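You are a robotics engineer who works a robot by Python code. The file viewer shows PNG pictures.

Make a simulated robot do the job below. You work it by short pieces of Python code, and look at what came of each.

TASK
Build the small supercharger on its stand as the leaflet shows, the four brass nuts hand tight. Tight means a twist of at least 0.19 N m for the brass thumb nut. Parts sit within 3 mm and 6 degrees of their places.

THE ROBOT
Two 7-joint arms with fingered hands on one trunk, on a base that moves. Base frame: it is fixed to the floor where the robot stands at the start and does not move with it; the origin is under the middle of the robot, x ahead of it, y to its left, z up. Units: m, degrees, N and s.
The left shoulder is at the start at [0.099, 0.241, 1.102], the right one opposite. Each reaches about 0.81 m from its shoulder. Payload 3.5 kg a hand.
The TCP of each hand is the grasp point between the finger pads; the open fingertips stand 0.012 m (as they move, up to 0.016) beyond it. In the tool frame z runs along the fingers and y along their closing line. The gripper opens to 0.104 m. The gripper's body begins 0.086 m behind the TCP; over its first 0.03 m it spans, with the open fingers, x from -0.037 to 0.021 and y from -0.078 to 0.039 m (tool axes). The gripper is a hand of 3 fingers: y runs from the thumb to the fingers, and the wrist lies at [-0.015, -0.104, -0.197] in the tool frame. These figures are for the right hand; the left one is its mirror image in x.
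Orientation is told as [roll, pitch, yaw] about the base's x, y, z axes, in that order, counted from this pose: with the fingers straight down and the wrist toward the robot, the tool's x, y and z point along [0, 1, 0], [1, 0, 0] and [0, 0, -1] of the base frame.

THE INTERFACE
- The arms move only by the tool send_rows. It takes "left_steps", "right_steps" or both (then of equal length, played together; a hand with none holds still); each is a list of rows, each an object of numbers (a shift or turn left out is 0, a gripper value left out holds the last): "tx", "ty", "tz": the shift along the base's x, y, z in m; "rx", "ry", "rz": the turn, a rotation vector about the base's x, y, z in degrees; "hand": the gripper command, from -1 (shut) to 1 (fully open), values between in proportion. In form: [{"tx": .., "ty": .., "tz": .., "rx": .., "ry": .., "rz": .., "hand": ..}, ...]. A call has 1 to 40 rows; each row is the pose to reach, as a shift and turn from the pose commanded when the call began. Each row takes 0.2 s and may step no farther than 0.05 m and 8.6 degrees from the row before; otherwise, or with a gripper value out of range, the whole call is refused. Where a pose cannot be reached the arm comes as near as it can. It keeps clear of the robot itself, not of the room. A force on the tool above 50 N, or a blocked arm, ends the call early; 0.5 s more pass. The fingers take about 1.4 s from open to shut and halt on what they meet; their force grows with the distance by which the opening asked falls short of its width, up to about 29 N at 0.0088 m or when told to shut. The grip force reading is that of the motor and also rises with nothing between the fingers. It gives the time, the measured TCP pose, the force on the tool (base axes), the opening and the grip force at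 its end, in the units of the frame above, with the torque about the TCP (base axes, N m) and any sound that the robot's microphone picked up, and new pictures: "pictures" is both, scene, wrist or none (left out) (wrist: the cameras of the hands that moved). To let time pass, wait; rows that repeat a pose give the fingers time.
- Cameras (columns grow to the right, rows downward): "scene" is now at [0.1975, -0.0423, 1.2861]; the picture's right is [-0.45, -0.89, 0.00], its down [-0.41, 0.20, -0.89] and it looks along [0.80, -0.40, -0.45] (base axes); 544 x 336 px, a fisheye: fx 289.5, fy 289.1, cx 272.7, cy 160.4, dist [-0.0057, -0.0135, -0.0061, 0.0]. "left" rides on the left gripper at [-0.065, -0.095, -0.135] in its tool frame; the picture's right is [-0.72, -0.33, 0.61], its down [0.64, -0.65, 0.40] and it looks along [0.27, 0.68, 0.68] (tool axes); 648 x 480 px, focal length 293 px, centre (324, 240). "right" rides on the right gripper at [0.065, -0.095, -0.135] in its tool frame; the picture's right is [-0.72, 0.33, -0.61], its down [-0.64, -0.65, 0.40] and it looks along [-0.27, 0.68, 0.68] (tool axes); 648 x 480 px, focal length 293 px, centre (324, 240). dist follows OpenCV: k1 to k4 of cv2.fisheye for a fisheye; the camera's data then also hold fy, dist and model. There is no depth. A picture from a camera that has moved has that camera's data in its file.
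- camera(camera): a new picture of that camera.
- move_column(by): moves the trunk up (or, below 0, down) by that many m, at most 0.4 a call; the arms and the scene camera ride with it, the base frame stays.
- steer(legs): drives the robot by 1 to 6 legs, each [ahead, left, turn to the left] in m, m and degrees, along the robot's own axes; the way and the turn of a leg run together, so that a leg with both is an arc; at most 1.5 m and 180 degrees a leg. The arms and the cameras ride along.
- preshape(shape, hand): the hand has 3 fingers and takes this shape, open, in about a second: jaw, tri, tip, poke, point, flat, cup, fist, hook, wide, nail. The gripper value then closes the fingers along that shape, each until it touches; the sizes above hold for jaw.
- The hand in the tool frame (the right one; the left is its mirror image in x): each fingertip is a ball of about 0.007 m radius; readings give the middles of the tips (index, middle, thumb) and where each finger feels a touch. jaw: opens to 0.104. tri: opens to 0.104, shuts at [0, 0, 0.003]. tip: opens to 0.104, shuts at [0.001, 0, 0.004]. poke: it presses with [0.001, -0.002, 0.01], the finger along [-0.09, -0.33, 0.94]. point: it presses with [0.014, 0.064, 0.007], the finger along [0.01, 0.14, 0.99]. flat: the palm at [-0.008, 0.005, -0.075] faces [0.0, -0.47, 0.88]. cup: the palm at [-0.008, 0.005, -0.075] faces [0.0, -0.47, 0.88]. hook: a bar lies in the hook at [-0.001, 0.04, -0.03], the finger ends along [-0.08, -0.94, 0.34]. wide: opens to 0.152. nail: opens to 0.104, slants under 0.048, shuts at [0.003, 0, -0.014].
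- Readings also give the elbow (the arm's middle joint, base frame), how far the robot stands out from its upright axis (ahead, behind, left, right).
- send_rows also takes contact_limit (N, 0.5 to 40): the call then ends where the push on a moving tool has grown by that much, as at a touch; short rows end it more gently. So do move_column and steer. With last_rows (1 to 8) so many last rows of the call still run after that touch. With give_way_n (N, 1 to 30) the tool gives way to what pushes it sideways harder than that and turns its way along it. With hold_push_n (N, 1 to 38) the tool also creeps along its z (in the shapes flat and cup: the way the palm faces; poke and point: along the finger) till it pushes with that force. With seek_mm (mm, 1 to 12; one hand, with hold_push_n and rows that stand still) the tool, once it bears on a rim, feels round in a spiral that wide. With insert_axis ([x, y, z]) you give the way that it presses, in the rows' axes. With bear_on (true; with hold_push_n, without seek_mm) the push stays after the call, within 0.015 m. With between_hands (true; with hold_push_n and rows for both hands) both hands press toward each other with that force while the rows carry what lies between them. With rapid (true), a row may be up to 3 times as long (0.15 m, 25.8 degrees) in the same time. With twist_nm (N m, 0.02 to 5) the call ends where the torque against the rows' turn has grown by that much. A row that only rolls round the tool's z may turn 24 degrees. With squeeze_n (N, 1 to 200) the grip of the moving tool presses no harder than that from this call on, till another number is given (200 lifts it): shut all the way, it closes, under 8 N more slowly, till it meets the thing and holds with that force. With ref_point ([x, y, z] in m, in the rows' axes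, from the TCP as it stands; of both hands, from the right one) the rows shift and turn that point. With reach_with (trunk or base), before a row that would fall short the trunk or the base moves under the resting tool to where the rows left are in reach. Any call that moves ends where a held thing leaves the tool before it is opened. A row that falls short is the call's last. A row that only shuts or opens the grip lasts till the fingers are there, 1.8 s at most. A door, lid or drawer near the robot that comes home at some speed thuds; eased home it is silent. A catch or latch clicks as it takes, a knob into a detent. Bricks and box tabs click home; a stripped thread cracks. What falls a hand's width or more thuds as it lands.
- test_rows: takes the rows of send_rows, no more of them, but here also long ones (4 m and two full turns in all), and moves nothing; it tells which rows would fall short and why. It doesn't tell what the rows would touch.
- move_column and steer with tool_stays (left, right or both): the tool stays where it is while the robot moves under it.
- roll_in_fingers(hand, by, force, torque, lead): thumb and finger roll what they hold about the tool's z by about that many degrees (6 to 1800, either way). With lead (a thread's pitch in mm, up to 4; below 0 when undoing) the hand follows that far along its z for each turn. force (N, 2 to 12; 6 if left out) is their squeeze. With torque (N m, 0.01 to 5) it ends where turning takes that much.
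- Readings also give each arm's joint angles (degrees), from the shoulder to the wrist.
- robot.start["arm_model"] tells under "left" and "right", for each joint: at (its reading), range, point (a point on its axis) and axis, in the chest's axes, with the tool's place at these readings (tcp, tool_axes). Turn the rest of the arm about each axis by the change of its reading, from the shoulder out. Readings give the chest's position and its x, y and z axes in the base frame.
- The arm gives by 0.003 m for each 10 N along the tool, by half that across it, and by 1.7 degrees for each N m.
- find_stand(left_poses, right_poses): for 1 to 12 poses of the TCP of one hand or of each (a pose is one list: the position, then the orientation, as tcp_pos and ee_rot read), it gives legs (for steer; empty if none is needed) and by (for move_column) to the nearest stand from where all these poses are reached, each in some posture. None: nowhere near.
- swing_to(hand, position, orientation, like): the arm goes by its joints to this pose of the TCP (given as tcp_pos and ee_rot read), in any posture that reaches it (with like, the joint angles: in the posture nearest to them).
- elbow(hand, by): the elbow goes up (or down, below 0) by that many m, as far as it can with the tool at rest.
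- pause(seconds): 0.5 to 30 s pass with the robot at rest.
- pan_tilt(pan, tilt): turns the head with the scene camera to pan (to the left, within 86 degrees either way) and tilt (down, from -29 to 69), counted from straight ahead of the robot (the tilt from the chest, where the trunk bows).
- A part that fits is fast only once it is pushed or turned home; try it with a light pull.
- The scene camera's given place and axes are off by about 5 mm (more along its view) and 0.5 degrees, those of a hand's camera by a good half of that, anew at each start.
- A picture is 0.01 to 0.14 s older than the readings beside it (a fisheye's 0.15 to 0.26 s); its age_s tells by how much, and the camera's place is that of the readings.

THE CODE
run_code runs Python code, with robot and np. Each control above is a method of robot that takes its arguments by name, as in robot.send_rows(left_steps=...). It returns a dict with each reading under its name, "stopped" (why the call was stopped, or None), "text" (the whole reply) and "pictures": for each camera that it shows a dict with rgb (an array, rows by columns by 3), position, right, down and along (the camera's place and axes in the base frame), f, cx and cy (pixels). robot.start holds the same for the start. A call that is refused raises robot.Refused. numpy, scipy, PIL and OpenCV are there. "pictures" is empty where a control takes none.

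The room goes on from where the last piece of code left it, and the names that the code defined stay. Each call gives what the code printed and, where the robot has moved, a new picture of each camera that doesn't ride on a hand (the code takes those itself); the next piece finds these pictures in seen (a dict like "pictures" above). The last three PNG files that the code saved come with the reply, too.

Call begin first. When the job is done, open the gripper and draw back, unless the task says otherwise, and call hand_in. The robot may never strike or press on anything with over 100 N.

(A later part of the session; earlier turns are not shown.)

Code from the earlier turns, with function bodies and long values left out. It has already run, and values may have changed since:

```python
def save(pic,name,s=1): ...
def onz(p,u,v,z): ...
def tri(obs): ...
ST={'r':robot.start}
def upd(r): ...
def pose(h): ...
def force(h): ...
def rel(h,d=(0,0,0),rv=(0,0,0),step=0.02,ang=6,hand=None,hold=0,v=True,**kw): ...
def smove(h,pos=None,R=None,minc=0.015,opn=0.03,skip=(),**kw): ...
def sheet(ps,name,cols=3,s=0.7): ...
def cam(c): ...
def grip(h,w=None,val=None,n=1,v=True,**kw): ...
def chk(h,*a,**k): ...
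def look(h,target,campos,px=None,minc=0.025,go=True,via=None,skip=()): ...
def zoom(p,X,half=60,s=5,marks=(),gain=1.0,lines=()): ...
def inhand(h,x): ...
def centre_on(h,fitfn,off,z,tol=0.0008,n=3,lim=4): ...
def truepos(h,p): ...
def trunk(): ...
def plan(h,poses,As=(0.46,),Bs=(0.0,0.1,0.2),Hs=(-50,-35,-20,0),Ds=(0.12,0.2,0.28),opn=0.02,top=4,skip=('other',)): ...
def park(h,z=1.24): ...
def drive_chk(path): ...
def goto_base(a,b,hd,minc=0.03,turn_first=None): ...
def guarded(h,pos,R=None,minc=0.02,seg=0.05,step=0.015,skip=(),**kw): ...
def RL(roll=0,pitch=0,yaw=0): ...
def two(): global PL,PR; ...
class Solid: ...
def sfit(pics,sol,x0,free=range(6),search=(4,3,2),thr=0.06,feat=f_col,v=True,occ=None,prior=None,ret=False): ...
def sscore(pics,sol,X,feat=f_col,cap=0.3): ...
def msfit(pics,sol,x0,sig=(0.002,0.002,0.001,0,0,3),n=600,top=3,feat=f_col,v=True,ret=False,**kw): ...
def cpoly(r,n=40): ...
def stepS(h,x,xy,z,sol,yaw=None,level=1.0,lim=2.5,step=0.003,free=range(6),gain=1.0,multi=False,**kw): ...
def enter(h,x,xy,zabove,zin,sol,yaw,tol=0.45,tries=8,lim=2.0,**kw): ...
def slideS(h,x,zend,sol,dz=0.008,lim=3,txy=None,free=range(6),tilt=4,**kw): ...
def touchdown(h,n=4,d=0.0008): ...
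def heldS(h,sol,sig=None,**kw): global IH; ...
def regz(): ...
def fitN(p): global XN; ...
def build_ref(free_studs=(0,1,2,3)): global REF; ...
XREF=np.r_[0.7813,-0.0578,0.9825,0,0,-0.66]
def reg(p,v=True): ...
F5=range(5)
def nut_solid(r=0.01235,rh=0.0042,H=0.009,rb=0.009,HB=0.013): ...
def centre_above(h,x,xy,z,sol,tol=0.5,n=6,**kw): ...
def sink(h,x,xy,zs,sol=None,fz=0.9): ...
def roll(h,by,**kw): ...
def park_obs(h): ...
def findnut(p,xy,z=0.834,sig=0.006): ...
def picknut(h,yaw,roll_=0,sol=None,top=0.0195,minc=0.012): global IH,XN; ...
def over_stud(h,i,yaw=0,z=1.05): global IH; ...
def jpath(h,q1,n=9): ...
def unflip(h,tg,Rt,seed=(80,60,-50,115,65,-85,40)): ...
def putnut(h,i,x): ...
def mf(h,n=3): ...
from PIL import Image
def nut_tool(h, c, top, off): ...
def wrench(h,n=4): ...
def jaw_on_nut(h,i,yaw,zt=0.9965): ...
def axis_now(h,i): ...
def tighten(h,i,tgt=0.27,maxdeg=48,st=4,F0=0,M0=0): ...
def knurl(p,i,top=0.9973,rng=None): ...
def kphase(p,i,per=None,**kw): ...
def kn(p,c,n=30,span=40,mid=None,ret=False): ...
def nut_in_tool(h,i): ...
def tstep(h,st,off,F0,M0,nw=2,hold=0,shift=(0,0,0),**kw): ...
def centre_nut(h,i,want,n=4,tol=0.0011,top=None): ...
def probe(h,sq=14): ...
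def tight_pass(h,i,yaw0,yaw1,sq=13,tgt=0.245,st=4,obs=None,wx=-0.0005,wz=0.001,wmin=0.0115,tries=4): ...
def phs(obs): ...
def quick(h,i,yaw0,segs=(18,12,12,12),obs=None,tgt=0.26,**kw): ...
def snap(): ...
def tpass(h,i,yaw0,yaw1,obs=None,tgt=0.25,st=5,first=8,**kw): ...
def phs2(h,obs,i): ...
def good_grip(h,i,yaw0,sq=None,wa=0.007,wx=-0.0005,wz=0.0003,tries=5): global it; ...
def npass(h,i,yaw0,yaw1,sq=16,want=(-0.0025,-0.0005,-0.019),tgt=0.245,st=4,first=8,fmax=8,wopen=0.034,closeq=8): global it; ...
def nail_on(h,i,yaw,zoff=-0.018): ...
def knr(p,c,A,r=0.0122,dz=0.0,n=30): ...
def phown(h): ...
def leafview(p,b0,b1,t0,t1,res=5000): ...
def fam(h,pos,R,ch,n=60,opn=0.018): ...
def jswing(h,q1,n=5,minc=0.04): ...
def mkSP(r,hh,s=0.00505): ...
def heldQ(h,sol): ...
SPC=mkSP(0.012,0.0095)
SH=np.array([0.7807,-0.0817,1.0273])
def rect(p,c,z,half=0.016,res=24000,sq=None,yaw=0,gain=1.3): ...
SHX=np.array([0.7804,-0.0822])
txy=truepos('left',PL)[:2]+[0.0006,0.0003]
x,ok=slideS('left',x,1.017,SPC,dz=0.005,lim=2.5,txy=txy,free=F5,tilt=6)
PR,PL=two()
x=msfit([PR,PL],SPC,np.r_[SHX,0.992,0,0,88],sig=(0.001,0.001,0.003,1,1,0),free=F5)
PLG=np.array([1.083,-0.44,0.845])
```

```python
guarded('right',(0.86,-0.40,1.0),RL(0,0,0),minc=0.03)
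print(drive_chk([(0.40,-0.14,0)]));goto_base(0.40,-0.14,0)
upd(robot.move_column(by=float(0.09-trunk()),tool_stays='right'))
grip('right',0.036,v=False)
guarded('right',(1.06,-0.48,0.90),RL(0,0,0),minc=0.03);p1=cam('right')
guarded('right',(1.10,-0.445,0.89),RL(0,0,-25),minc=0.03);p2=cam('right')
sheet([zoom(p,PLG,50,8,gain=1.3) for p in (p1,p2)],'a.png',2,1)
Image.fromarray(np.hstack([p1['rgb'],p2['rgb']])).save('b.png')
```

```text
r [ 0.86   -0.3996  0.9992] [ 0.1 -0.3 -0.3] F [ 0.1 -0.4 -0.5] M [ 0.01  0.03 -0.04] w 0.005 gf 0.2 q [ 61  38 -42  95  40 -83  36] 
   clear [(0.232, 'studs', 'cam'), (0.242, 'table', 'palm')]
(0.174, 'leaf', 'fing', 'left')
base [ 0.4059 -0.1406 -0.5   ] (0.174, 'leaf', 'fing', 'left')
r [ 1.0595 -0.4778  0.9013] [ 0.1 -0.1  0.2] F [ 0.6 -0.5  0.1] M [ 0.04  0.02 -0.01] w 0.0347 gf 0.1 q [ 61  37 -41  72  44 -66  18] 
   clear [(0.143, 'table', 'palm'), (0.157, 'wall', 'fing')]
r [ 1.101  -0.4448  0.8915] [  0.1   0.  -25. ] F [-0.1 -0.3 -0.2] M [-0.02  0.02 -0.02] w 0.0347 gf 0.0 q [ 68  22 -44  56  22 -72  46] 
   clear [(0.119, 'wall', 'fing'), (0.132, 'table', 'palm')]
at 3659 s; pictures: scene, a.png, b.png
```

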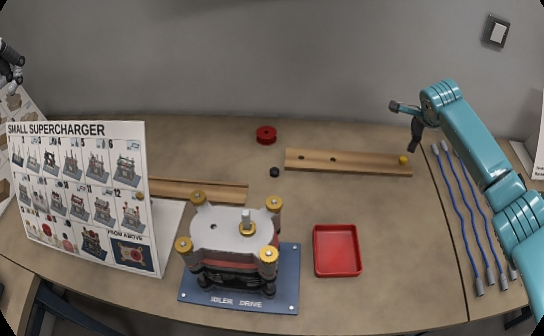

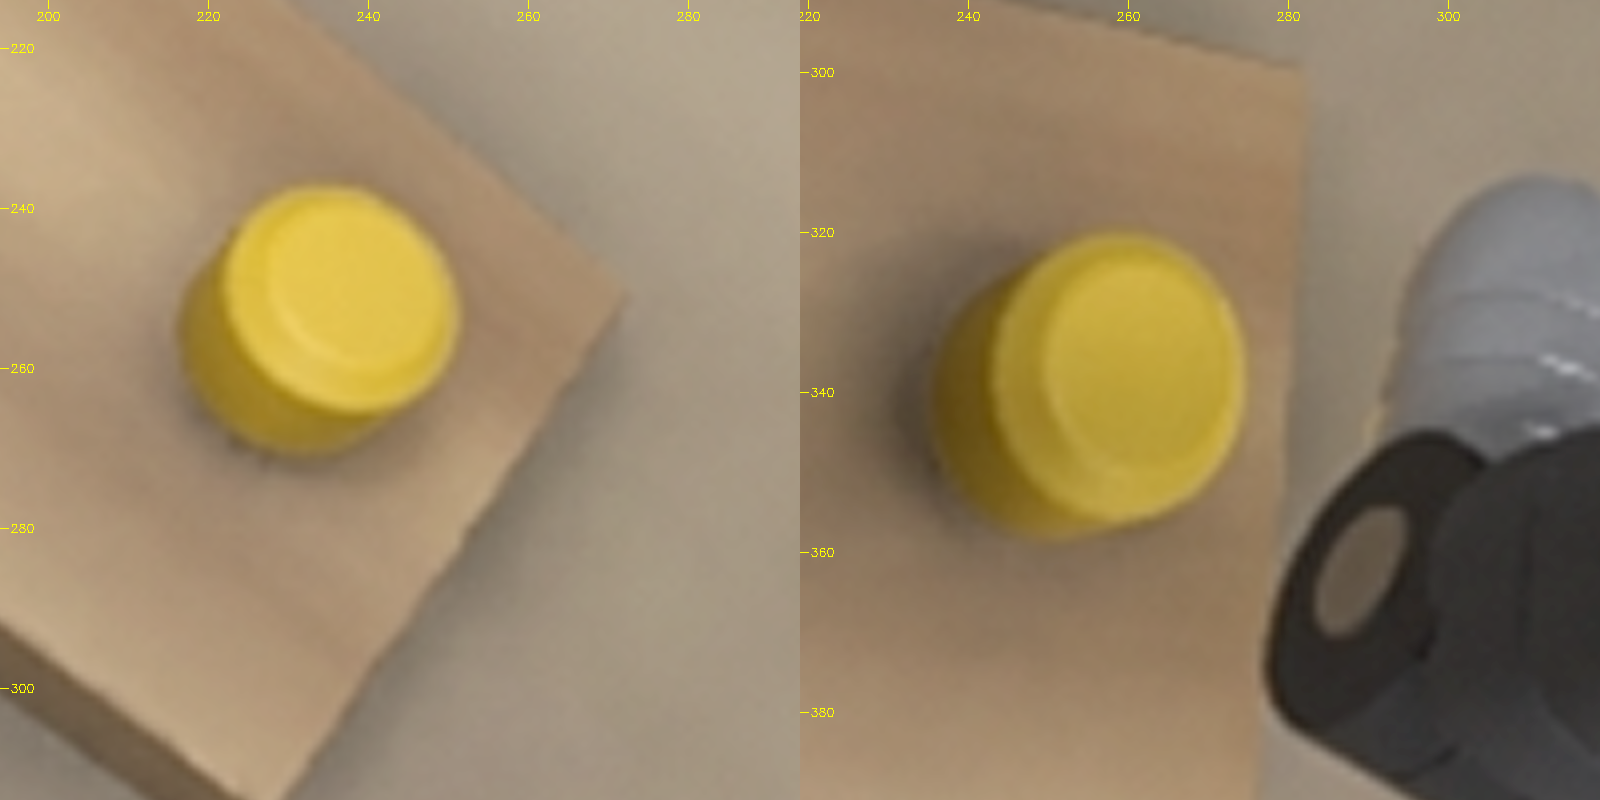

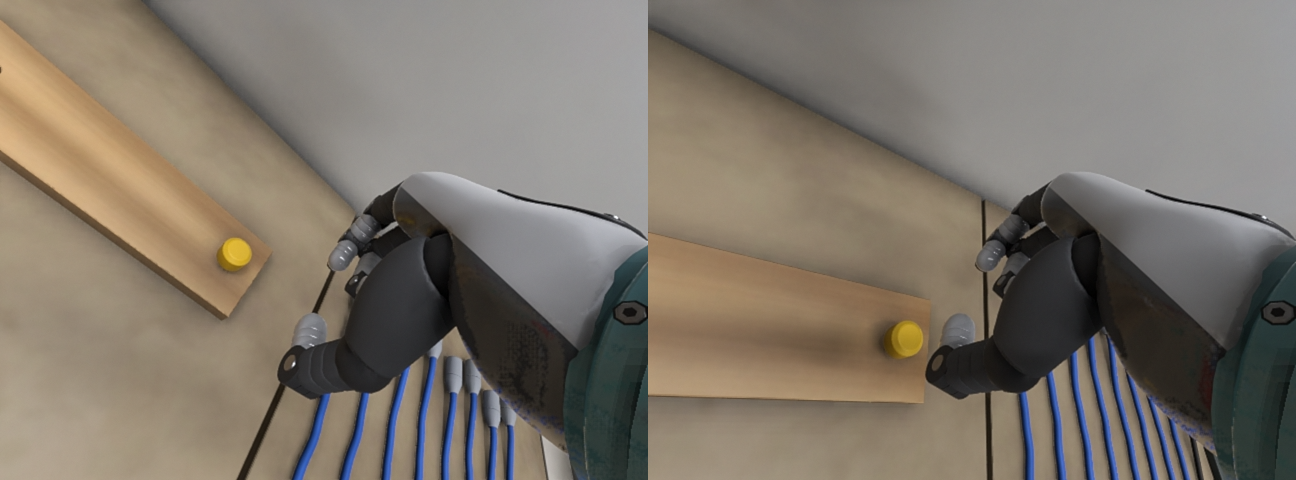

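```python
print(tri([(p1,236.5,251.5),(p2,259,338)]) if True else None)
def mkPL(r,hh,stem=None,r2=0.0082,h2=0.003):
    P=[([cpoly(r)],-hh,0),([cpoly(r2,30)],0,h2,'t')]
    if stem:P.append(([cpoly(stem[0],20)],-hh-stem[1],-hh,'b'))
    return Solid(P)
best=[]
for r_ in (0.010,0.0105,0.011,0.0115,0.012):
  for hh in (0.011,0.0125,0.014,0.0155):
    S=mkPL(r_,hh);x,med,n=sfit([p1,p2],S,np.r_[onz(p2,259,338,0.8336+hh),0,0,0],free=[0,1],search=(4,3,2),v=False,ret=True)
    best.append((round(med,2),round(float(sscore([p1,p2],S,x)),3),r_,hh,x,n))
for b in sorted(best,key=lambda b:b[0])[:6]:print(b)
_,_,r_,hh,XP,_=sorted(best,key=lambda b:b[0])[0];PLS=mkPL(r_,hh)
sheet([zoom(p,XP[:3],35,11,lines=PLS(XP,p),gain=1.3) for p in (p1,p2)],'a.png',2,1)
```

```text
(array([ 1.0824, -0.4293,  0.8521]), [0.5, 0.5])
(0.53, 0.214, 0.011, 0.011, array([ 1.0841, -0.4323,  0.8446,  0.    ,  0.    ,  0.    ]), [88, 94])
(0.57, 0.229, 0.01, 0.0155, array([ 1.084 , -0.4307,  0.8491,  0.    ,  0.    ,  0.    ]), [99, 103])
(0.59, 0.213, 0.01, 0.0125, array([ 1.0854, -0.4311,  0.8461,  0.    ,  0.    ,  0.    ]), [93, 97])
(0.59, 0.221, 0.0115, 0.014, array([ 1.0848, -0.4308,  0.8476,  0.    ,  0.    ,  0.    ]), [100, 105])
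(0.6, 0.223, 0.0105, 0.014, array([ 1.0839, -0.4313,  0.8476,  0.    ,  0.    ,  0.    ]), [90, 106])
(0.6, 0.22, 0.011, 0.0125, array([ 1.0839, -0.4318,  0.8461,  0.    ,  0.    ,  0.    ]), [95, 95])
at 3659 s; pictures: a.png
```

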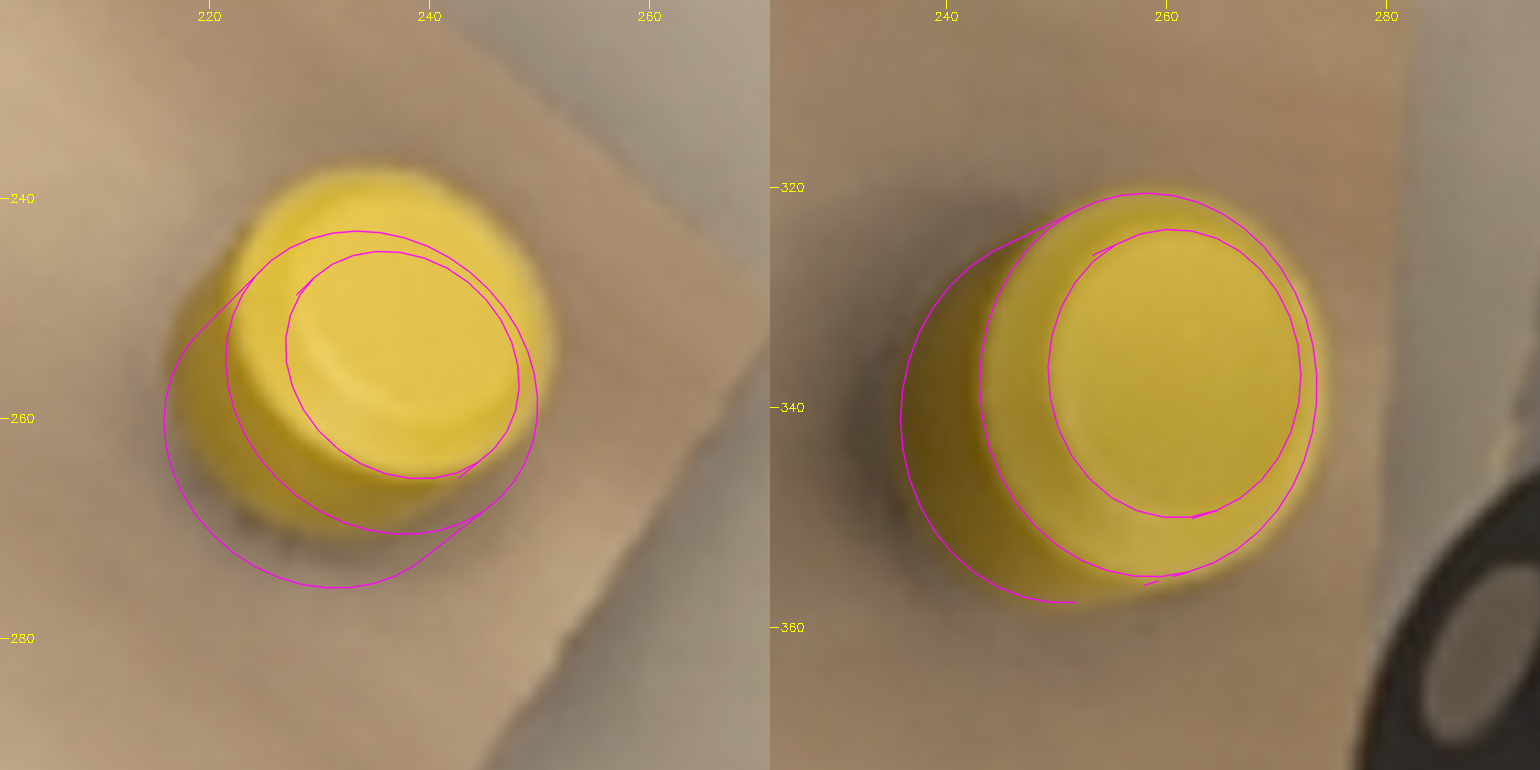

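```python
guarded('right',(1.10,-0.47,0.87),RL(0,0,25),minc=0.03);p3=cam('right')
best=[]
for r_ in (0.0105,0.011,0.0115):
  for hh in (0.011,0.0125,0.014):
    S=mkPL(r_,hh);x,med,n=sfit([p1,p2,p3],S,np.r_[1.0824,-0.4293,0.852,0,0,0],free=[0,1,2],search=(5,4,3,2),v=False,ret=True)
    best.append((round(med,2),round(float(sscore([p1,p2,p3],S,x)),3),r_,hh,x,n))
for b in sorted(best,key=lambda b:b[0])[:4]:print(b)
_,_,r_,hh,XP,_=sorted(best,key=lambda b:b[0])[0];PLS=mkPL(r_,hh)
sheet([zoom(p,XP[:3],32,9,lines=PLS(XP,p),gain=1.3) for p in (p1,p2,p3)],'a.png',3,1)
```

```text
r [ 1.1005 -0.4688  0.8696] [-0.   0.3 25.3] F [0.4 0.1 0.6] M [-0.03 -0.02 -0.01] w 0.0347 gf 0.0 q [ 73  24 -39  31  65 -57 -35] 
   clear [(0.112, 'table', 'palm'), (0.118, 'wall', 'palm')]
(0.5, 0.254, 0.0105, 0.0125, array([ 1.0827, -0.4295,  0.8515,  0.    ,  0.    ,  0.    ]), [99, 104, 93])
(0.54, 0.249, 0.0105, 0.014, array([ 1.083 , -0.4296,  0.8519,  0.    ,  0.    ,  0.    ]), [101, 106, 94])
(0.55, 0.255, 0.011, 0.011, array([ 1.0828, -0.4297,  0.8509,  0.    ,  0.    ,  0.    ]), [97, 95, 98])
(0.6, 0.254, 0.0105, 0.011, array([ 1.0826, -0.4294,  0.8514,  0.    ,  0.    ,  0.    ]), [98, 102, 93])
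at 3663 s; pictures: scene, a.png
```

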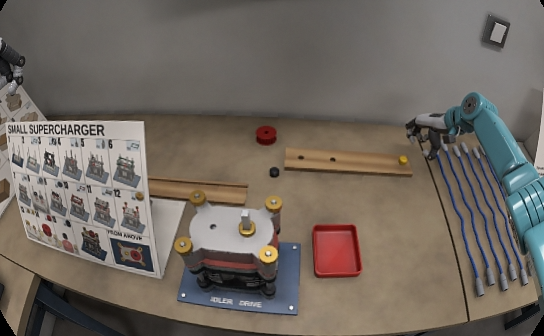

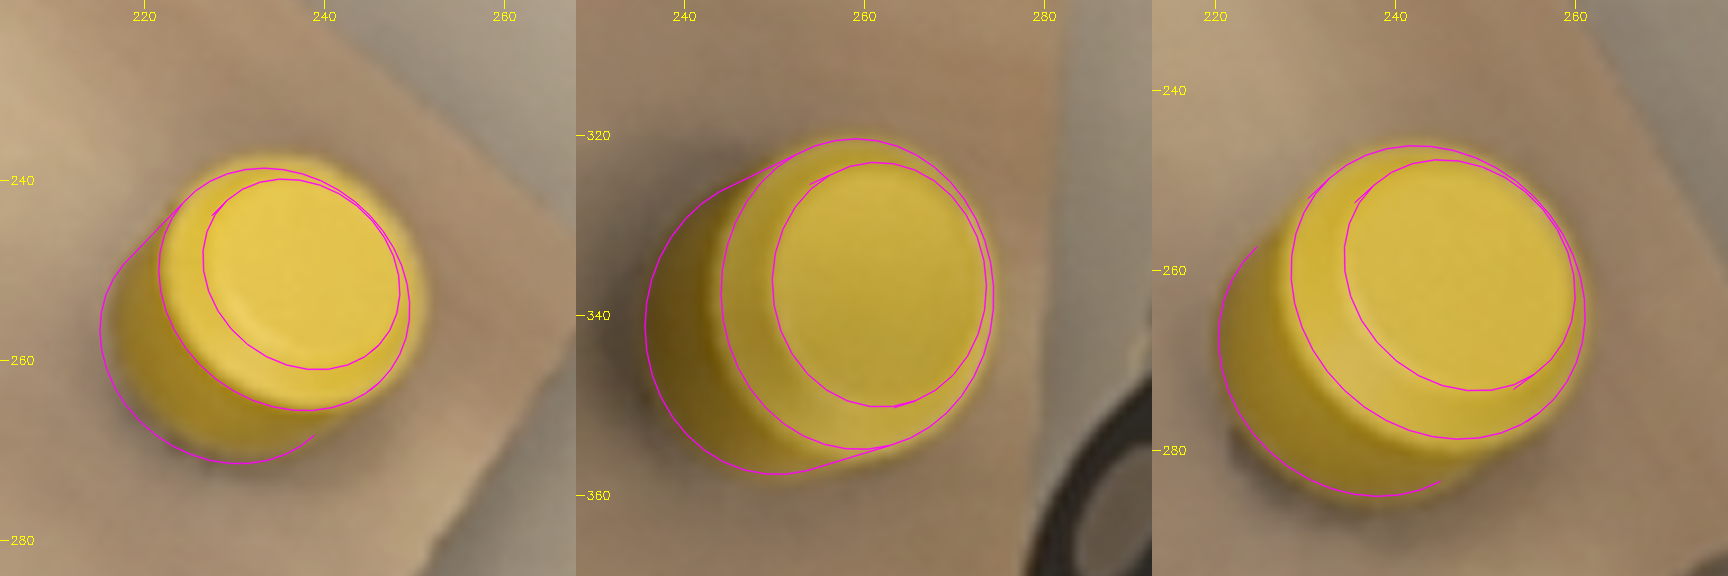

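```python
PLS=mkPL(0.0112,0.0115,r2=0.0083,h2=0.0028);XP=sfit([p1,p2,p3],PLS,XP,free=[0,1,2],search=(3,2))
r=rel('right',(0,0,0.03),step=0.01,v=False)
upd(robot.preshape(shape='jaw',hand='right'));grip('right',0.036,v=False)
R=RL(0,0,0);off=np.array([-0.001,-0.0015,0])
guarded('right',np.r_[XP[:2]-(R@off)[:2],0.88],R,minc=0.02)
def fitp(p):
    global XP
    XP=sfit([p],PLS,XP,free=[0,1],search=(6,4,3,2),v=False);return XP
p=centre_on('right',fitp,off,0.868,n=2);p=centre_on('right',fitp,off,XP[2]-0.0018,n=4,tol=0.001)
print(XP,pose('right')[0],force('right'));save(zoom(p,XP[:3],70,6,lines=PLS(XP,p),gain=1.2),'a.png')
```

```text
sfit [ 1.0831 -0.4298  0.8511  0.      0.      0.    ] [97, 95, 95] 0.58
r [ 1.0855 -0.4296  0.8799] [ 0.   0.  -0.3] F [ 0.7 -0.1 -0.3] M [-0.02 -0.02  0.01] w 0.037 gf 0.0 q [ 64  28 -43  63  38 -64  21] 
   clear [(0.122, 'table', 'palm'), (0.131, 'wall', 'fing')]
  d [ -0.6   0.1 -11.9]
  d [ 0.8 -0.4 -1.9]
  d [ -1.    1.  -17.3]
  d [ 1.8 -1.6  0.6]
  d [-1.2 -1.  -0.5]
  d [-0.1 -0.  -0.3]
[ 1.0834 -0.431   0.8511  0.      0.      0.    ] [ 1.0849 -0.4299  0.8496] [ 0.036   0.2207 -0.2   ]
at 3673 s; pictures: scene, a.png
```

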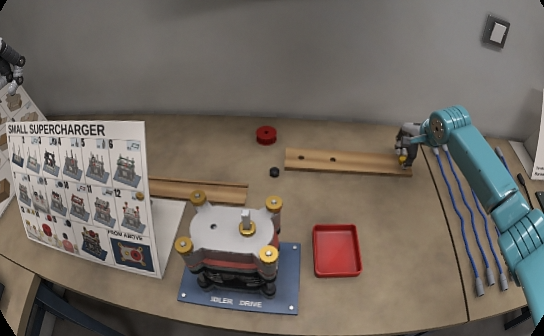

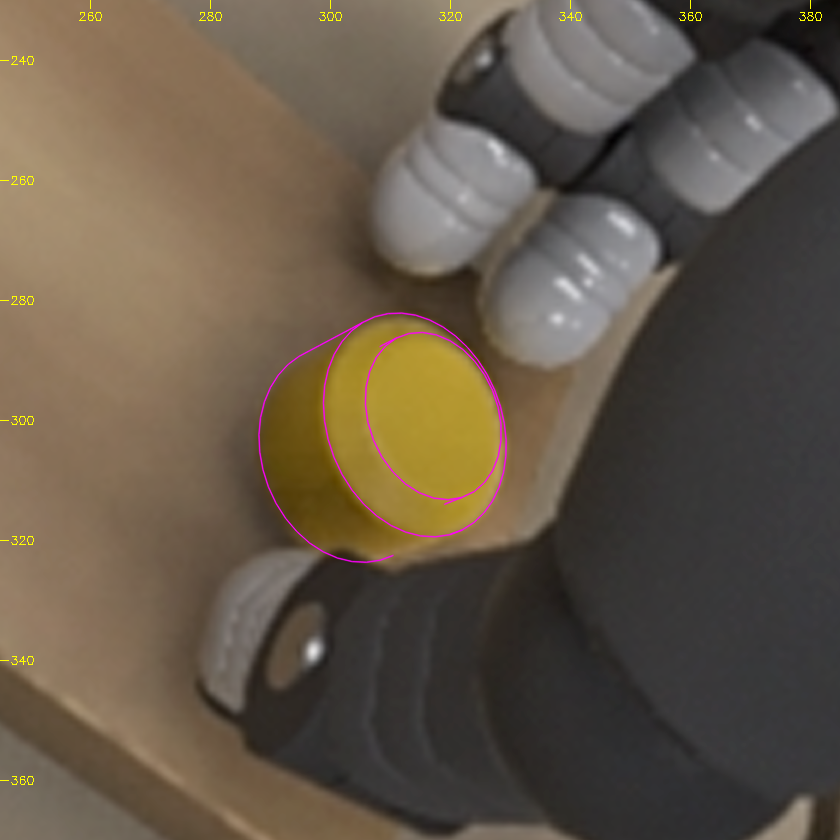

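```python
r=touchdown('right',n=7,d=0.0008)
r=rel('right',(0,0,0.0006),hold=1,v=False)
grip('right',val=-1,n=3,squeeze_n=4)
p0=cam('right');t0=pose('right')[0]
r=rel('right',(0,0,0.006),step=0.002,hold=1,contact_limit=4)
p=cam('right')
sheet([zoom(q,XP[:3],60,6,gain=1.2) for q in (p0,p)],'a.png',2,1)
```

```text
[ 1.0849 -0.4298  0.8495] [0.  0.3 0.3] None
[ 1.0868 -0.4286  0.8495] [-0.1  0.2 -0.2] None
[ 1.0858 -0.4304  0.8486] [ 0.2 -0.1 -0.5] None
[ 1.0852 -0.4301  0.8485] [ 0.1  0.1 -0.4] None
[ 1.084  -0.4293  0.8479] [-0.1 -0.1 -0.1] None
[ 1.0845 -0.4298  0.8463] [-0.2 -0.5  0.1] None
[ 1.0828 -0.4292  0.8452] [-0.1  0.1  0.2] None
w 0.0169 gf 3.1 tips [[0.0064, 0.0144, 0.0041], [-0.0114, 0.013, 0.0027], [-0.0002, -0.0179, 0.003]] {'right_touch': [[0.0046, 0.0112, 0.0059], [-0.0079, 0.0085, 0.0025], [-0.001, -0.0119, 0.0027]]}
r [ 1.084  -0.4298  0.8498] [ 0.   0.  -0.1] F [ 0.6  0.5 -1.2] M [ 0.   -0.01  0.02] w 0.0167 gf 3.0 q [ 62  27 -43  60  37 -59  20] 
   > right_touch: [[0.0034, 0.0083, 0.0036], [-0.0071, 0.0078, 0.0032], [-0.0009, -0.0119, 0.0037]] | right joints allow a turn about the tool's z of: [60.0, -40.0] | stops so far: 1
at 3680 s; pictures: scene, a.png
```

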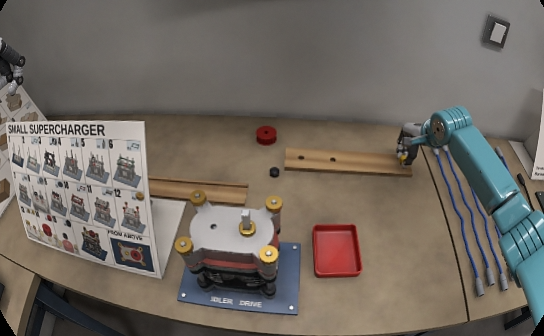

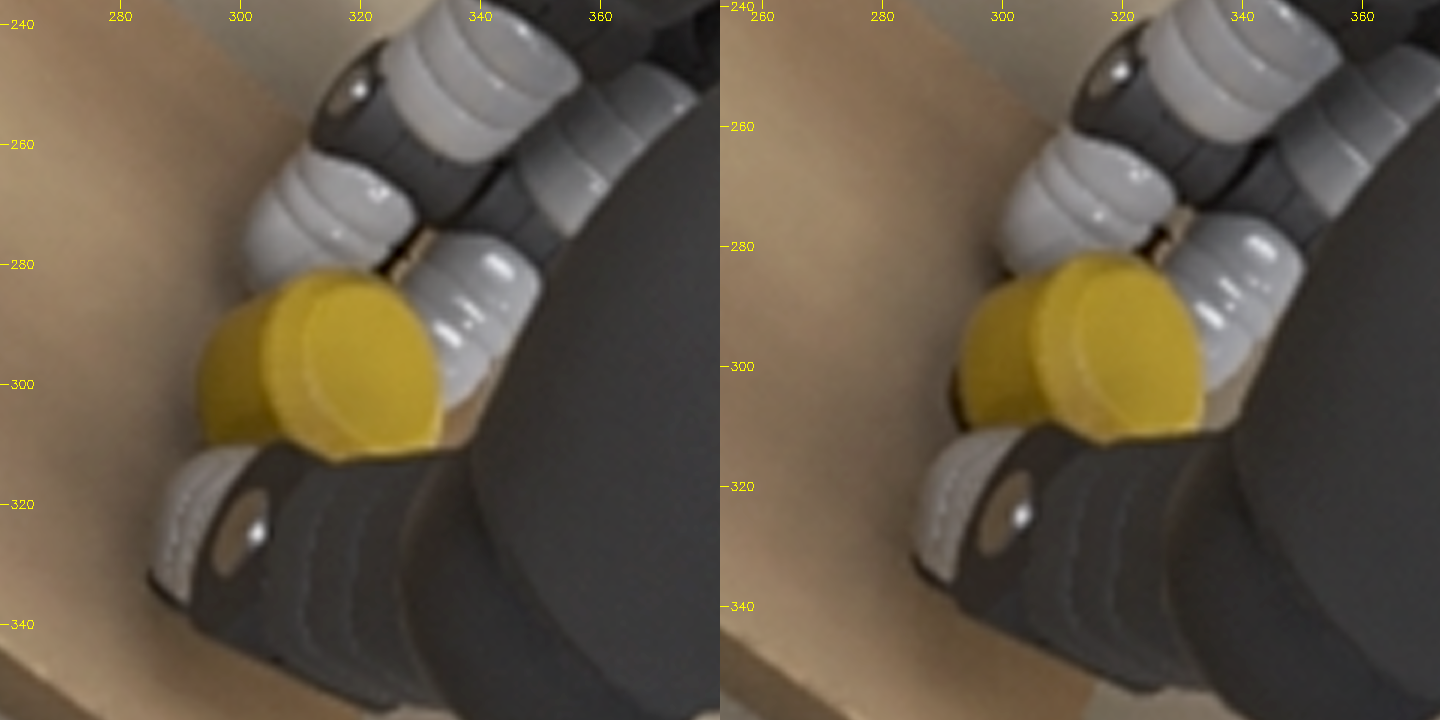

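```python
r=rel('right',(0,0,0.04),step=0.003,hold=1,contact_limit=4)
t,R=pose('right');IH=inhand('right',np.r_[t+R@[-0.001,-0.0015,-0.003],0,0,0])
p,x=heldS('right',PLS,sig=(0.001,0.001,0.0015,3,3,0),free=F5)
save(zoom(p,x[:3]-[0,0,0.01],60,7,lines=PLS(x,p),gain=1.3),'a.png')
```

```text
r [ 1.0845 -0.431   0.8903] [-0.  -0.1 -0.1] F [ 0.1 -0.5  0.2] M [-0.02  0.02  0.02] w 0.0166 gf 3.2 q [ 65  29 -44  64  39 -65  21] 
   > right_touch: [[0.003, 0.0089, 0.0042], [-0.0081, 0.0083, 0.0029], [-0.0006, -0.0123, 0.0027]] | right joints allow a turn about the tool's z of: [70.0, -40.0] | stops so far: 1
held [-0.0039  0.002   0.0013] [-1.5  4.4  0. ] 0.45 [89] 0.0166 3.2 [[0.003, 0.0089, 0.0042], [-0.0081, 0.0083, 0.0029], [-0.0006, -0.0123, 0.0027]]
at 3684 s; pictures: scene, a.png
```

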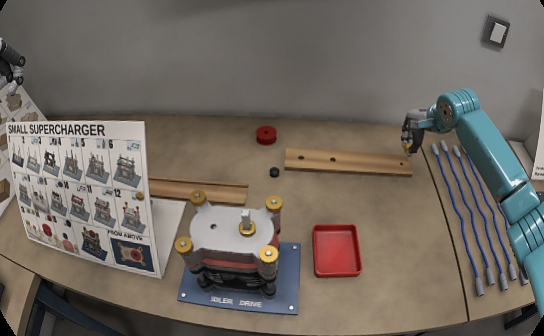

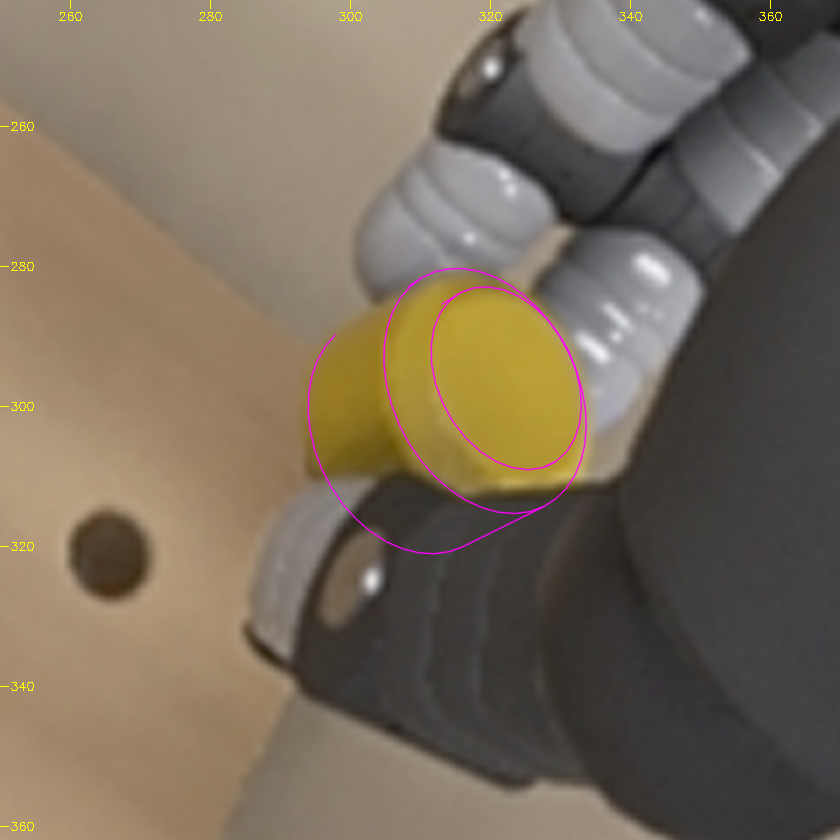

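```python
IH=(np.array([-0.0017,-0.0018,-0.0025]),IH[1])
guarded('right',(0.98,-0.36,1.0),RL(0,0,5),minc=0.03)
goto_base(0.28,-0.14,0)
upd(robot.move_column(by=float(0.12-trunk()),tool_stays='right'))
guarded('right',(0.83,-0.33,1.08),RL(0,0,5),minc=0.03)
goto_base(0.28,0.01,0)
HOLE=np.array([0.7813,-0.0328,0.9825])
R=RL(0,0,5);guarded('right',(0.783,-0.033,1.07),R,minc=0.015)
guarded('right',(0.783,-0.032,1.035),R,minc=0.012)
upd(robot.preshape(shape='jaw',hand='left'));grip('left',val=-0.9,v=False)
for cp in [(0.65,0.125,1.08),(0.66,0.11,1.06),(0.68,0.12,1.10),(0.64,0.08,1.05)]:
    o=look('left',(0.78,-0.035,1.0),cp,go=False)
```

```text
r [ 0.98   -0.3611  0.9987] [-0.1  0.1  4.8] F [ 0.8  0.2 -0.2] M [ 0.04 -0.02 -0.04] w 0.0166 gf 3.9 q [ 64  37 -42 103  43 -90  37] 
   clear [(0.185, 'monitor', 'wrist'), (0.192, 'table', 'up')]
base [ 0.2714 -0.1406 -0.6   ] (0.16, 'leaf', 'fing', 'left')
r [ 0.831  -0.3288  1.0799] [-0.1  0.1  5.2] F [-1.1 -0.5  0.7] M [-0.02 -0.01  0.01] w 0.0166 gf 3.5 q [ 70  32 -42 104  44 -99  40] 
   clear [(0.212, 'chest', 'fore'), (0.212, 'studs', 'fing')]
base [ 0.2829  0.0109 -0.6   ] (0.082, 'studs', 'thumb', 'right')
r [ 0.7837 -0.0328  1.0703] [-0.1  0.1  4.9] F [-0.   0.8 -1.1] M [ 0.01 -0.01  0.02] w 0.0166 gf 2.7 q [  79   18  -61  109   42 -105   65] 
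   clear [(0.051, 'shaft', 'thumb'), (0.063, 'studs', 'fing')]
r [ 0.7838 -0.0309  1.0346] [ 0.1 -0.1  5. ] F [ 0.  -0.1 -0.8] M [-0.    0.01  0.02] w 0.0166 gf 3.2 q [  75   19  -64  110   39 -102   66] 
   clear [(0.035, 'studs', 'fing'), (0.038, 'shaft', 'thumb')]
[0.7313 0.0586 0.946 ] [-51.7681   2.1808  -1.9816] (0.044, 'studs', 'fing') [ 27.  40. -40. 121.  42. -47.  70.]
[0.7518 0.0414 0.9341] [-52.0151  -2.8419  -2.73  ] (0.028, 'leaf', 'fing') [ 27.  35. -41. 116.  39. -42.  65.]
[0.7489 0.0624 0.9554] [-44.1707   4.5644  -9.309 ] (0.034, 'leaf', 'palm') [ 37.  38. -41. 115.  54. -58.  58.]
[0.7739 0.0511 0.9489] [-34.2694 -21.5962  -3.2561] (0.028, 'leaf', 'fing') [ 27.  33. -44. 121.  11. -48.  65.]
at 3703 s; pictures: scene
```

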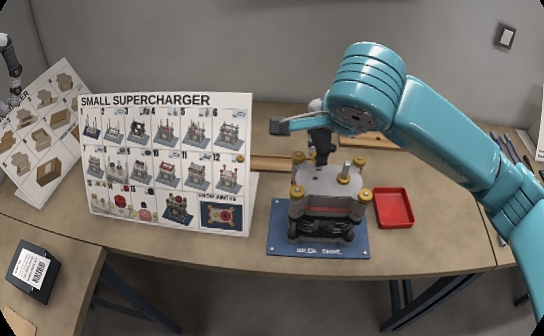

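```python
p=look('left',(0.785,-0.035,1.0),(0.655,0.125,1.09))
t,R=pose('right');print(chk('right',t-[0,0,0.04],R,0.012,('studs',)))
PR,PL=two();t=truepos('right',PR)
x=msfit([PR,PL],PLS,np.r_[t+R@IH[0],0,0,0],sig=(0.001,0.001,0.002,2,2,0),free=F5,n=1500)
sheet([zoom(p,HOLE+[0,0,0.028],65,6,lines=PLS(x,p)+REF(XREF,p),gain=1.3) for p in (PR,PL)],'a.png',2,1)
```

```text
look [0.7263 0.061  0.9492] [-52.   6.  -0.] (0.046, 'studs', 'fing') [ 27.7  40.1 -39.1 122.4  44.  -51.1  73.9]
((0.038, 'shaft', 'thumb'), 0.0, array([ 71.,  20., -67., 109.,  34., -97.,  67.]))
msfit [ 0.7824 -0.0323  1.0403  1.0197  2.505   0.    ] score 0.235 0.4 [89, 86]
at 3707 s; pictures: scene, a.png
```

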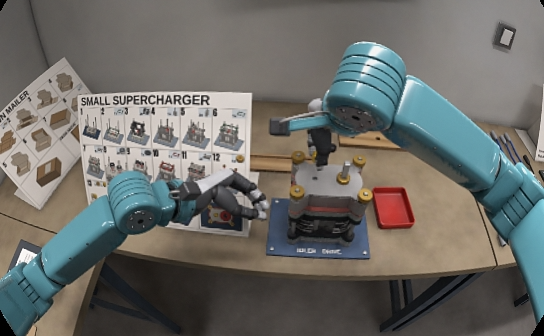

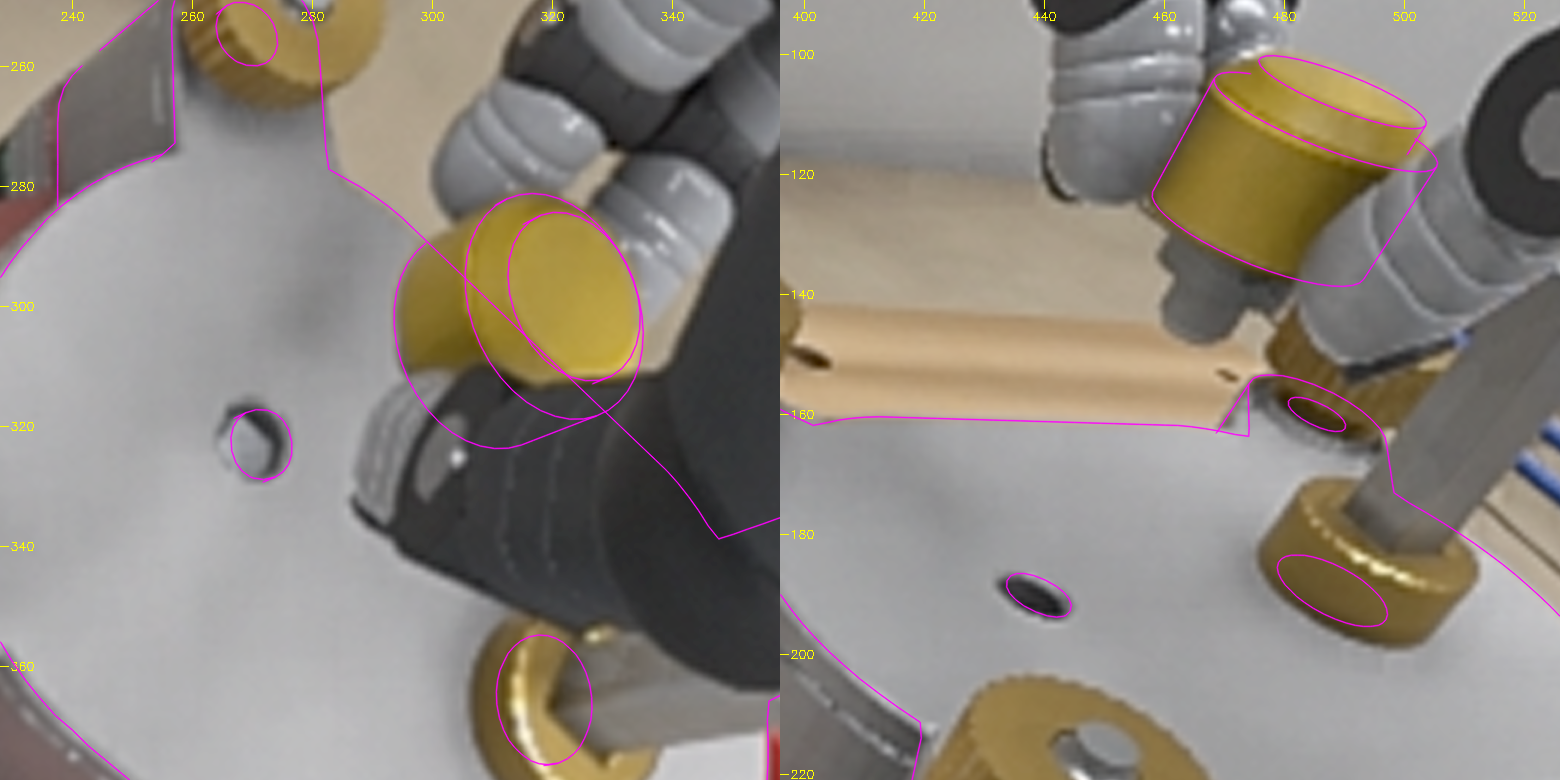

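```python
for rr in (0.0041,0.0044,0.0047):
    HS=Solid([([cpoly(rr,24)],-0.0002,0,'t')],ds=0.0008);xh,med,n=sfit([PR,PL],HS,np.r_[HOLE+[0,0.001,0],0,0,0],free=[0,1],search=(3,2,1.5),v=False,ret=True);print(rr,xh[:3],med,n)
def mkPL2(rc,hc,rs,hs):
    hh=0.0118
    return Solid([([cpoly(0.011)],-hh,0),([cpoly(0.0083,30)],0,0.0026,'t'),([cpoly(rc,24)],-hh-hc,-hh,'b'),([cpoly(rs,20)],-hh-hc-hs,-hh-hc,'b')],ds=0.0012)
best=[]
for rc in (0.007,0.008):
 for hc in (0.004,0.005,0.006):
  for hs in (0.005,0.0065,0.008):
    S=mkPL2(rc,hc,0.0039,hs);xx,med,n=sfit([PR,PL],S,x,free=F5,search=(3,2),v=False,ret=True);best.append((round(float(sscore([PL],S,xx)),3),round(med,2),rc,hc,hs,xx))
for b in sorted(best,key=lambda b:-b[0])[:4]:print(b)
_,_,rc,hc,hs,x=sorted(best,key=lambda b:-b[0])[0];PL2=mkPL2(rc,hc,0.0039,hs)
HS=Solid([([cpoly(0.0044,24)],-0.0002,0,'t')],ds=0.0008);xh=sfit([PR,PL],HS,np.r_[HOLE+[0,0.001,0],0,0,0],free=[0,1],search=(3,2,1.5))
sheet([zoom(PL,x[:3]-[0,0,0.012],32,12,lines=PL2(x,PL),gain=1.4),zoom(PR,HOLE,16,12,lines=HS(xh,PR)),zoom(PL,HOLE,16,12,lines=HS(xh,PL))],'a.png',3,1)
```

```text
0.0041 [ 0.7811 -0.0316  0.9825] 0.25065249979318294 [23, 24]
0.0044 [ 0.7809 -0.0318  0.9825] 0.30314574841810404 [23, 24]
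0.0047 [ 0.7807 -0.0315  0.9825] 0.20022123002147374 [47, 36]
(0.241, 0.43, 0.007, 0.006, 0.005, array([ 0.7828, -0.0326,  1.0402,  0.8465,  0.1521,  0.    ]))
(0.239, 0.41, 0.007, 0.005, 0.005, array([ 0.7827, -0.0324,  1.0402,  1.3204,  0.2166,  0.    ]))
(0.237, 0.43, 0.007, 0.005, 0.0065, array([ 0.7827, -0.0324,  1.0402,  1.1579,  0.1746,  0.    ]))
(0.235, 0.45, 0.008, 0.005, 0.0065, array([ 0.7828, -0.0325,  1.0403,  0.5486,  0.685 ,  0.    ]))
sfit [ 0.7809 -0.0318  0.9825  0.      0.      0.    ] [23, 24] 0.3
at 3707 s; pictures: none, as the robot has not moved
```

```python
ims=[zoom(PL,x[:3]-[0,0,0.012],32,12,lines=PL2(x,PL),gain=1.4),zoom(PR,HOLE,16,24,lines=HS(xh,PR)),zoom(PL,HOLE,16,24,lines=HS(xh,PL))]
sheet(ims,'c.png',3,0.8)
```

```text
at 3707 s; pictures: c.png
```

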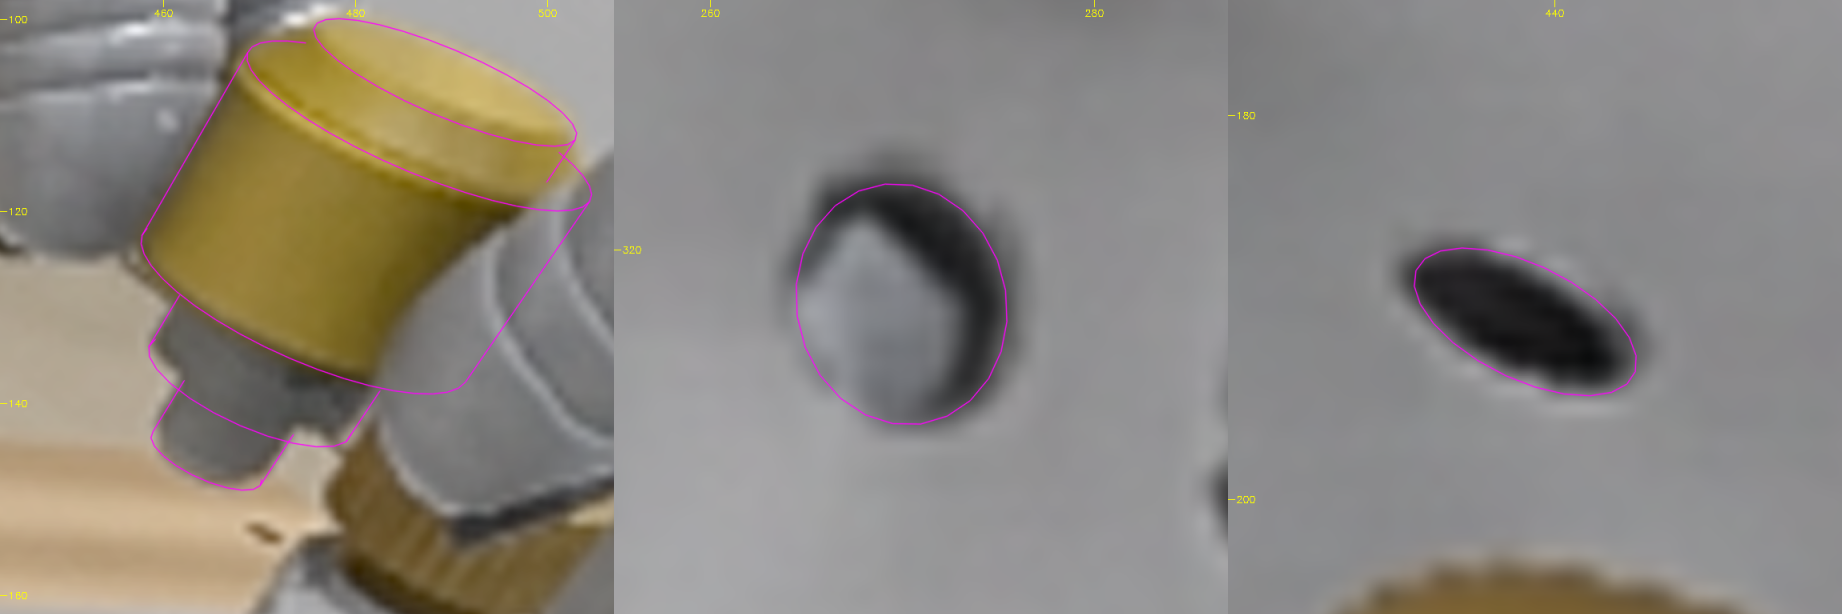

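```python
PL2=mkPL2(0.007,0.0054,0.0039,0.0056);HX=np.array([0.7809,-0.0317])
x,ok=stepS('right',x,HX,1.015,PL2,step=0.006,free=F5,level=0.4)
x=centre_above('right',x,HX,1.0075,PL2,free=F5,tol=0.45)
sheet([zoom(p,HOLE+[0,0,0.012],45,9,lines=PL2(x,p)+HS(xh,p),gain=1.3) for p in (PR,PL)],'a.png',2,1)
```

```text
[-0.2 -1.2] 1.0153 [-0.   0.9  0. ] 0.34 [108, 139] F [-0.6  0.9  0.8] 0.0161 3.5
[ 0.4 -0.2] 1.008 [ 0.7 -0.2  0. ] 0.33 [108, 141] F [-0.5 -0.1 -0.9] 0.0161 4.0
at 3710 s; pictures: scene, a.png
```

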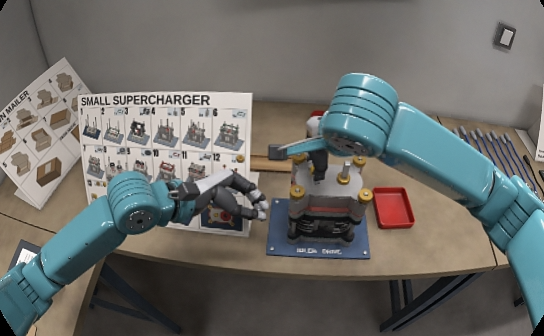

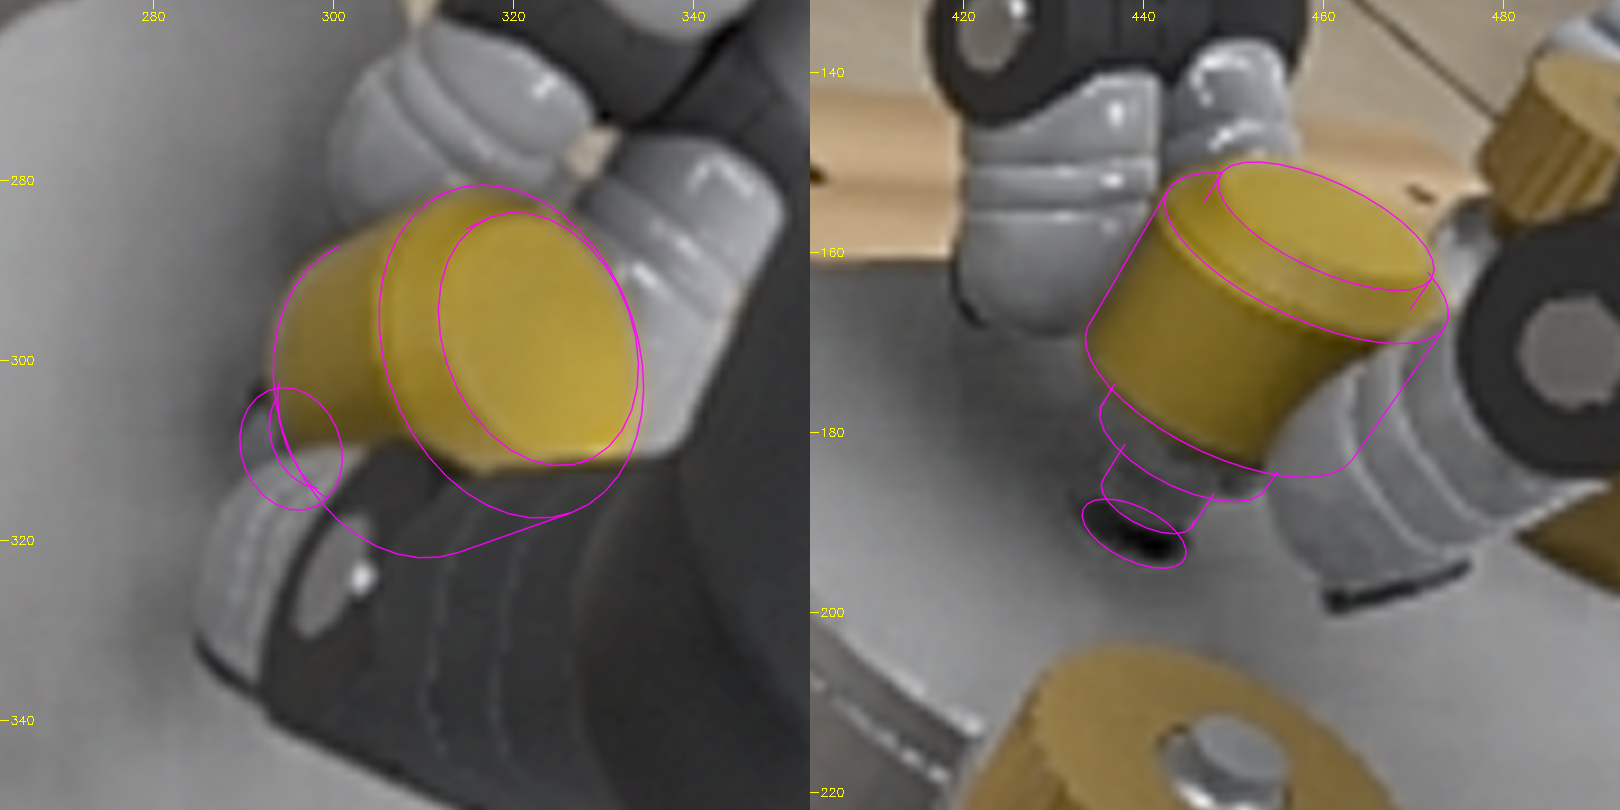

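```python
x,ok=enter('right',x,HX,1.0078,1.0012,PL2,None,tol=0.55,tries=3,lim=1.8,free=F5);print(ok,ST['r'].get('right_touch'))
sheet([zoom(p,HOLE+[0,0,0.012],45,9,lines=PL2(x,p),gain=1.3) for p in (PR,PL)],'a.png',2,1)
```

```text
try 0
r [ 0.7826 -0.0308  1.0007] [-0.3 -0.6  5. ] F [ 0.6 -0.1  0. ] M [ 0.01  0.01 -0.04] w 0.0161 gf 3.7 q [ 71  20 -66 110  34 -99  67] STOP stopped in row 4 (right hand): the force on the tool changed by as much as was asked; the commanded pose now lies on the row's line, as far along as the tool got
   > right_touch: [[0.0029, 0.0088, 0.0038], [-0.008, 0.009, 0.0038], [-0.0011, -0.0125, 0.0033]] | right joints allow a turn about the tool's z of: [130.0, -160.0] | stops so far: 1 | stopped in row 4 (right hand): the force on the tool changed by as much as was asked; the commanded pose now lies on the row's line, as far along as the tool got
[0.4 0.4] 1.0059 [-0.5  0.2 -0.9] 0.37 [103, 142] F [ 0.6 -0.1  0. ] 0.0161 3.7
 try 1
r [ 0.7822 -0.0314  1.0007] [-0.3 -0.6  5. ] F [ 0.6 -0.1  0.7] M [ 0.   -0.01  0.01] w 0.0161 gf 3.9 q [ 71  20 -66 110  34 -99  67] STOP stopped in row 3 (right hand): the force on the tool changed by as much as was asked; the commanded pose now lies on the row's line, as far along as the tool got
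   > right_touch: [[0.0028, 0.0086, 0.0043], [-0.0078, 0.0079, 0.0045], [-0.0013, -0.0107, 0.003]] | right joints allow a turn about the tool's z of: [130.0, -160.0] | stops so far: 1 | stopped in row 3 (right hand): the force on the tool changed by as much as was asked; the commanded pose now lies on the row's line, as far along as the tool got
[ 0.4 -0.4] 1.0058 [ 0.8 -1.5  2.8] 0.37 [108, 140] F [ 0.6 -0.1  0.7] 0.0161 3.9
 try 2
r [ 0.7821 -0.0311  1.0003] [-0.3 -0.6  5. ] F [ 1.   0.4 -0.1] M [-0.01  0.01  0.  ] w 0.0156 gf 4.1 q [ 71  20 -66 110  34 -99  67] STOP stopped in row 4 (right hand): the force on the tool changed by as much as was asked; the commanded pose now lies on the row's line, as far along as the tool got
   > right_touch: [[0.0025, 0.0092, 0.004], [-0.0077, 0.0082, 0.0041], [-0.0013, -0.0105, 0.0028]] | right joints allow a turn about the tool's z of: [130.0, -160.0] | stops so far: 1 | stopped in row 4 (right hand): the force on the tool changed by as much as was asked; the commanded pose now lies on the row's line, as far along as the tool got
[ 0.5 -0.4] 1.0053 [ 0.4 -1.3  2.8] 0.37 [106, 136] F [ 1.   0.4 -0.1] 0.0156 4.1
False [[0.0025, 0.0092, 0.004], [-0.0077, 0.0082, 0.0041], [-0.0013, -0.0105, 0.0028]]
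at 3713 s; pictures: scene, a.png
```

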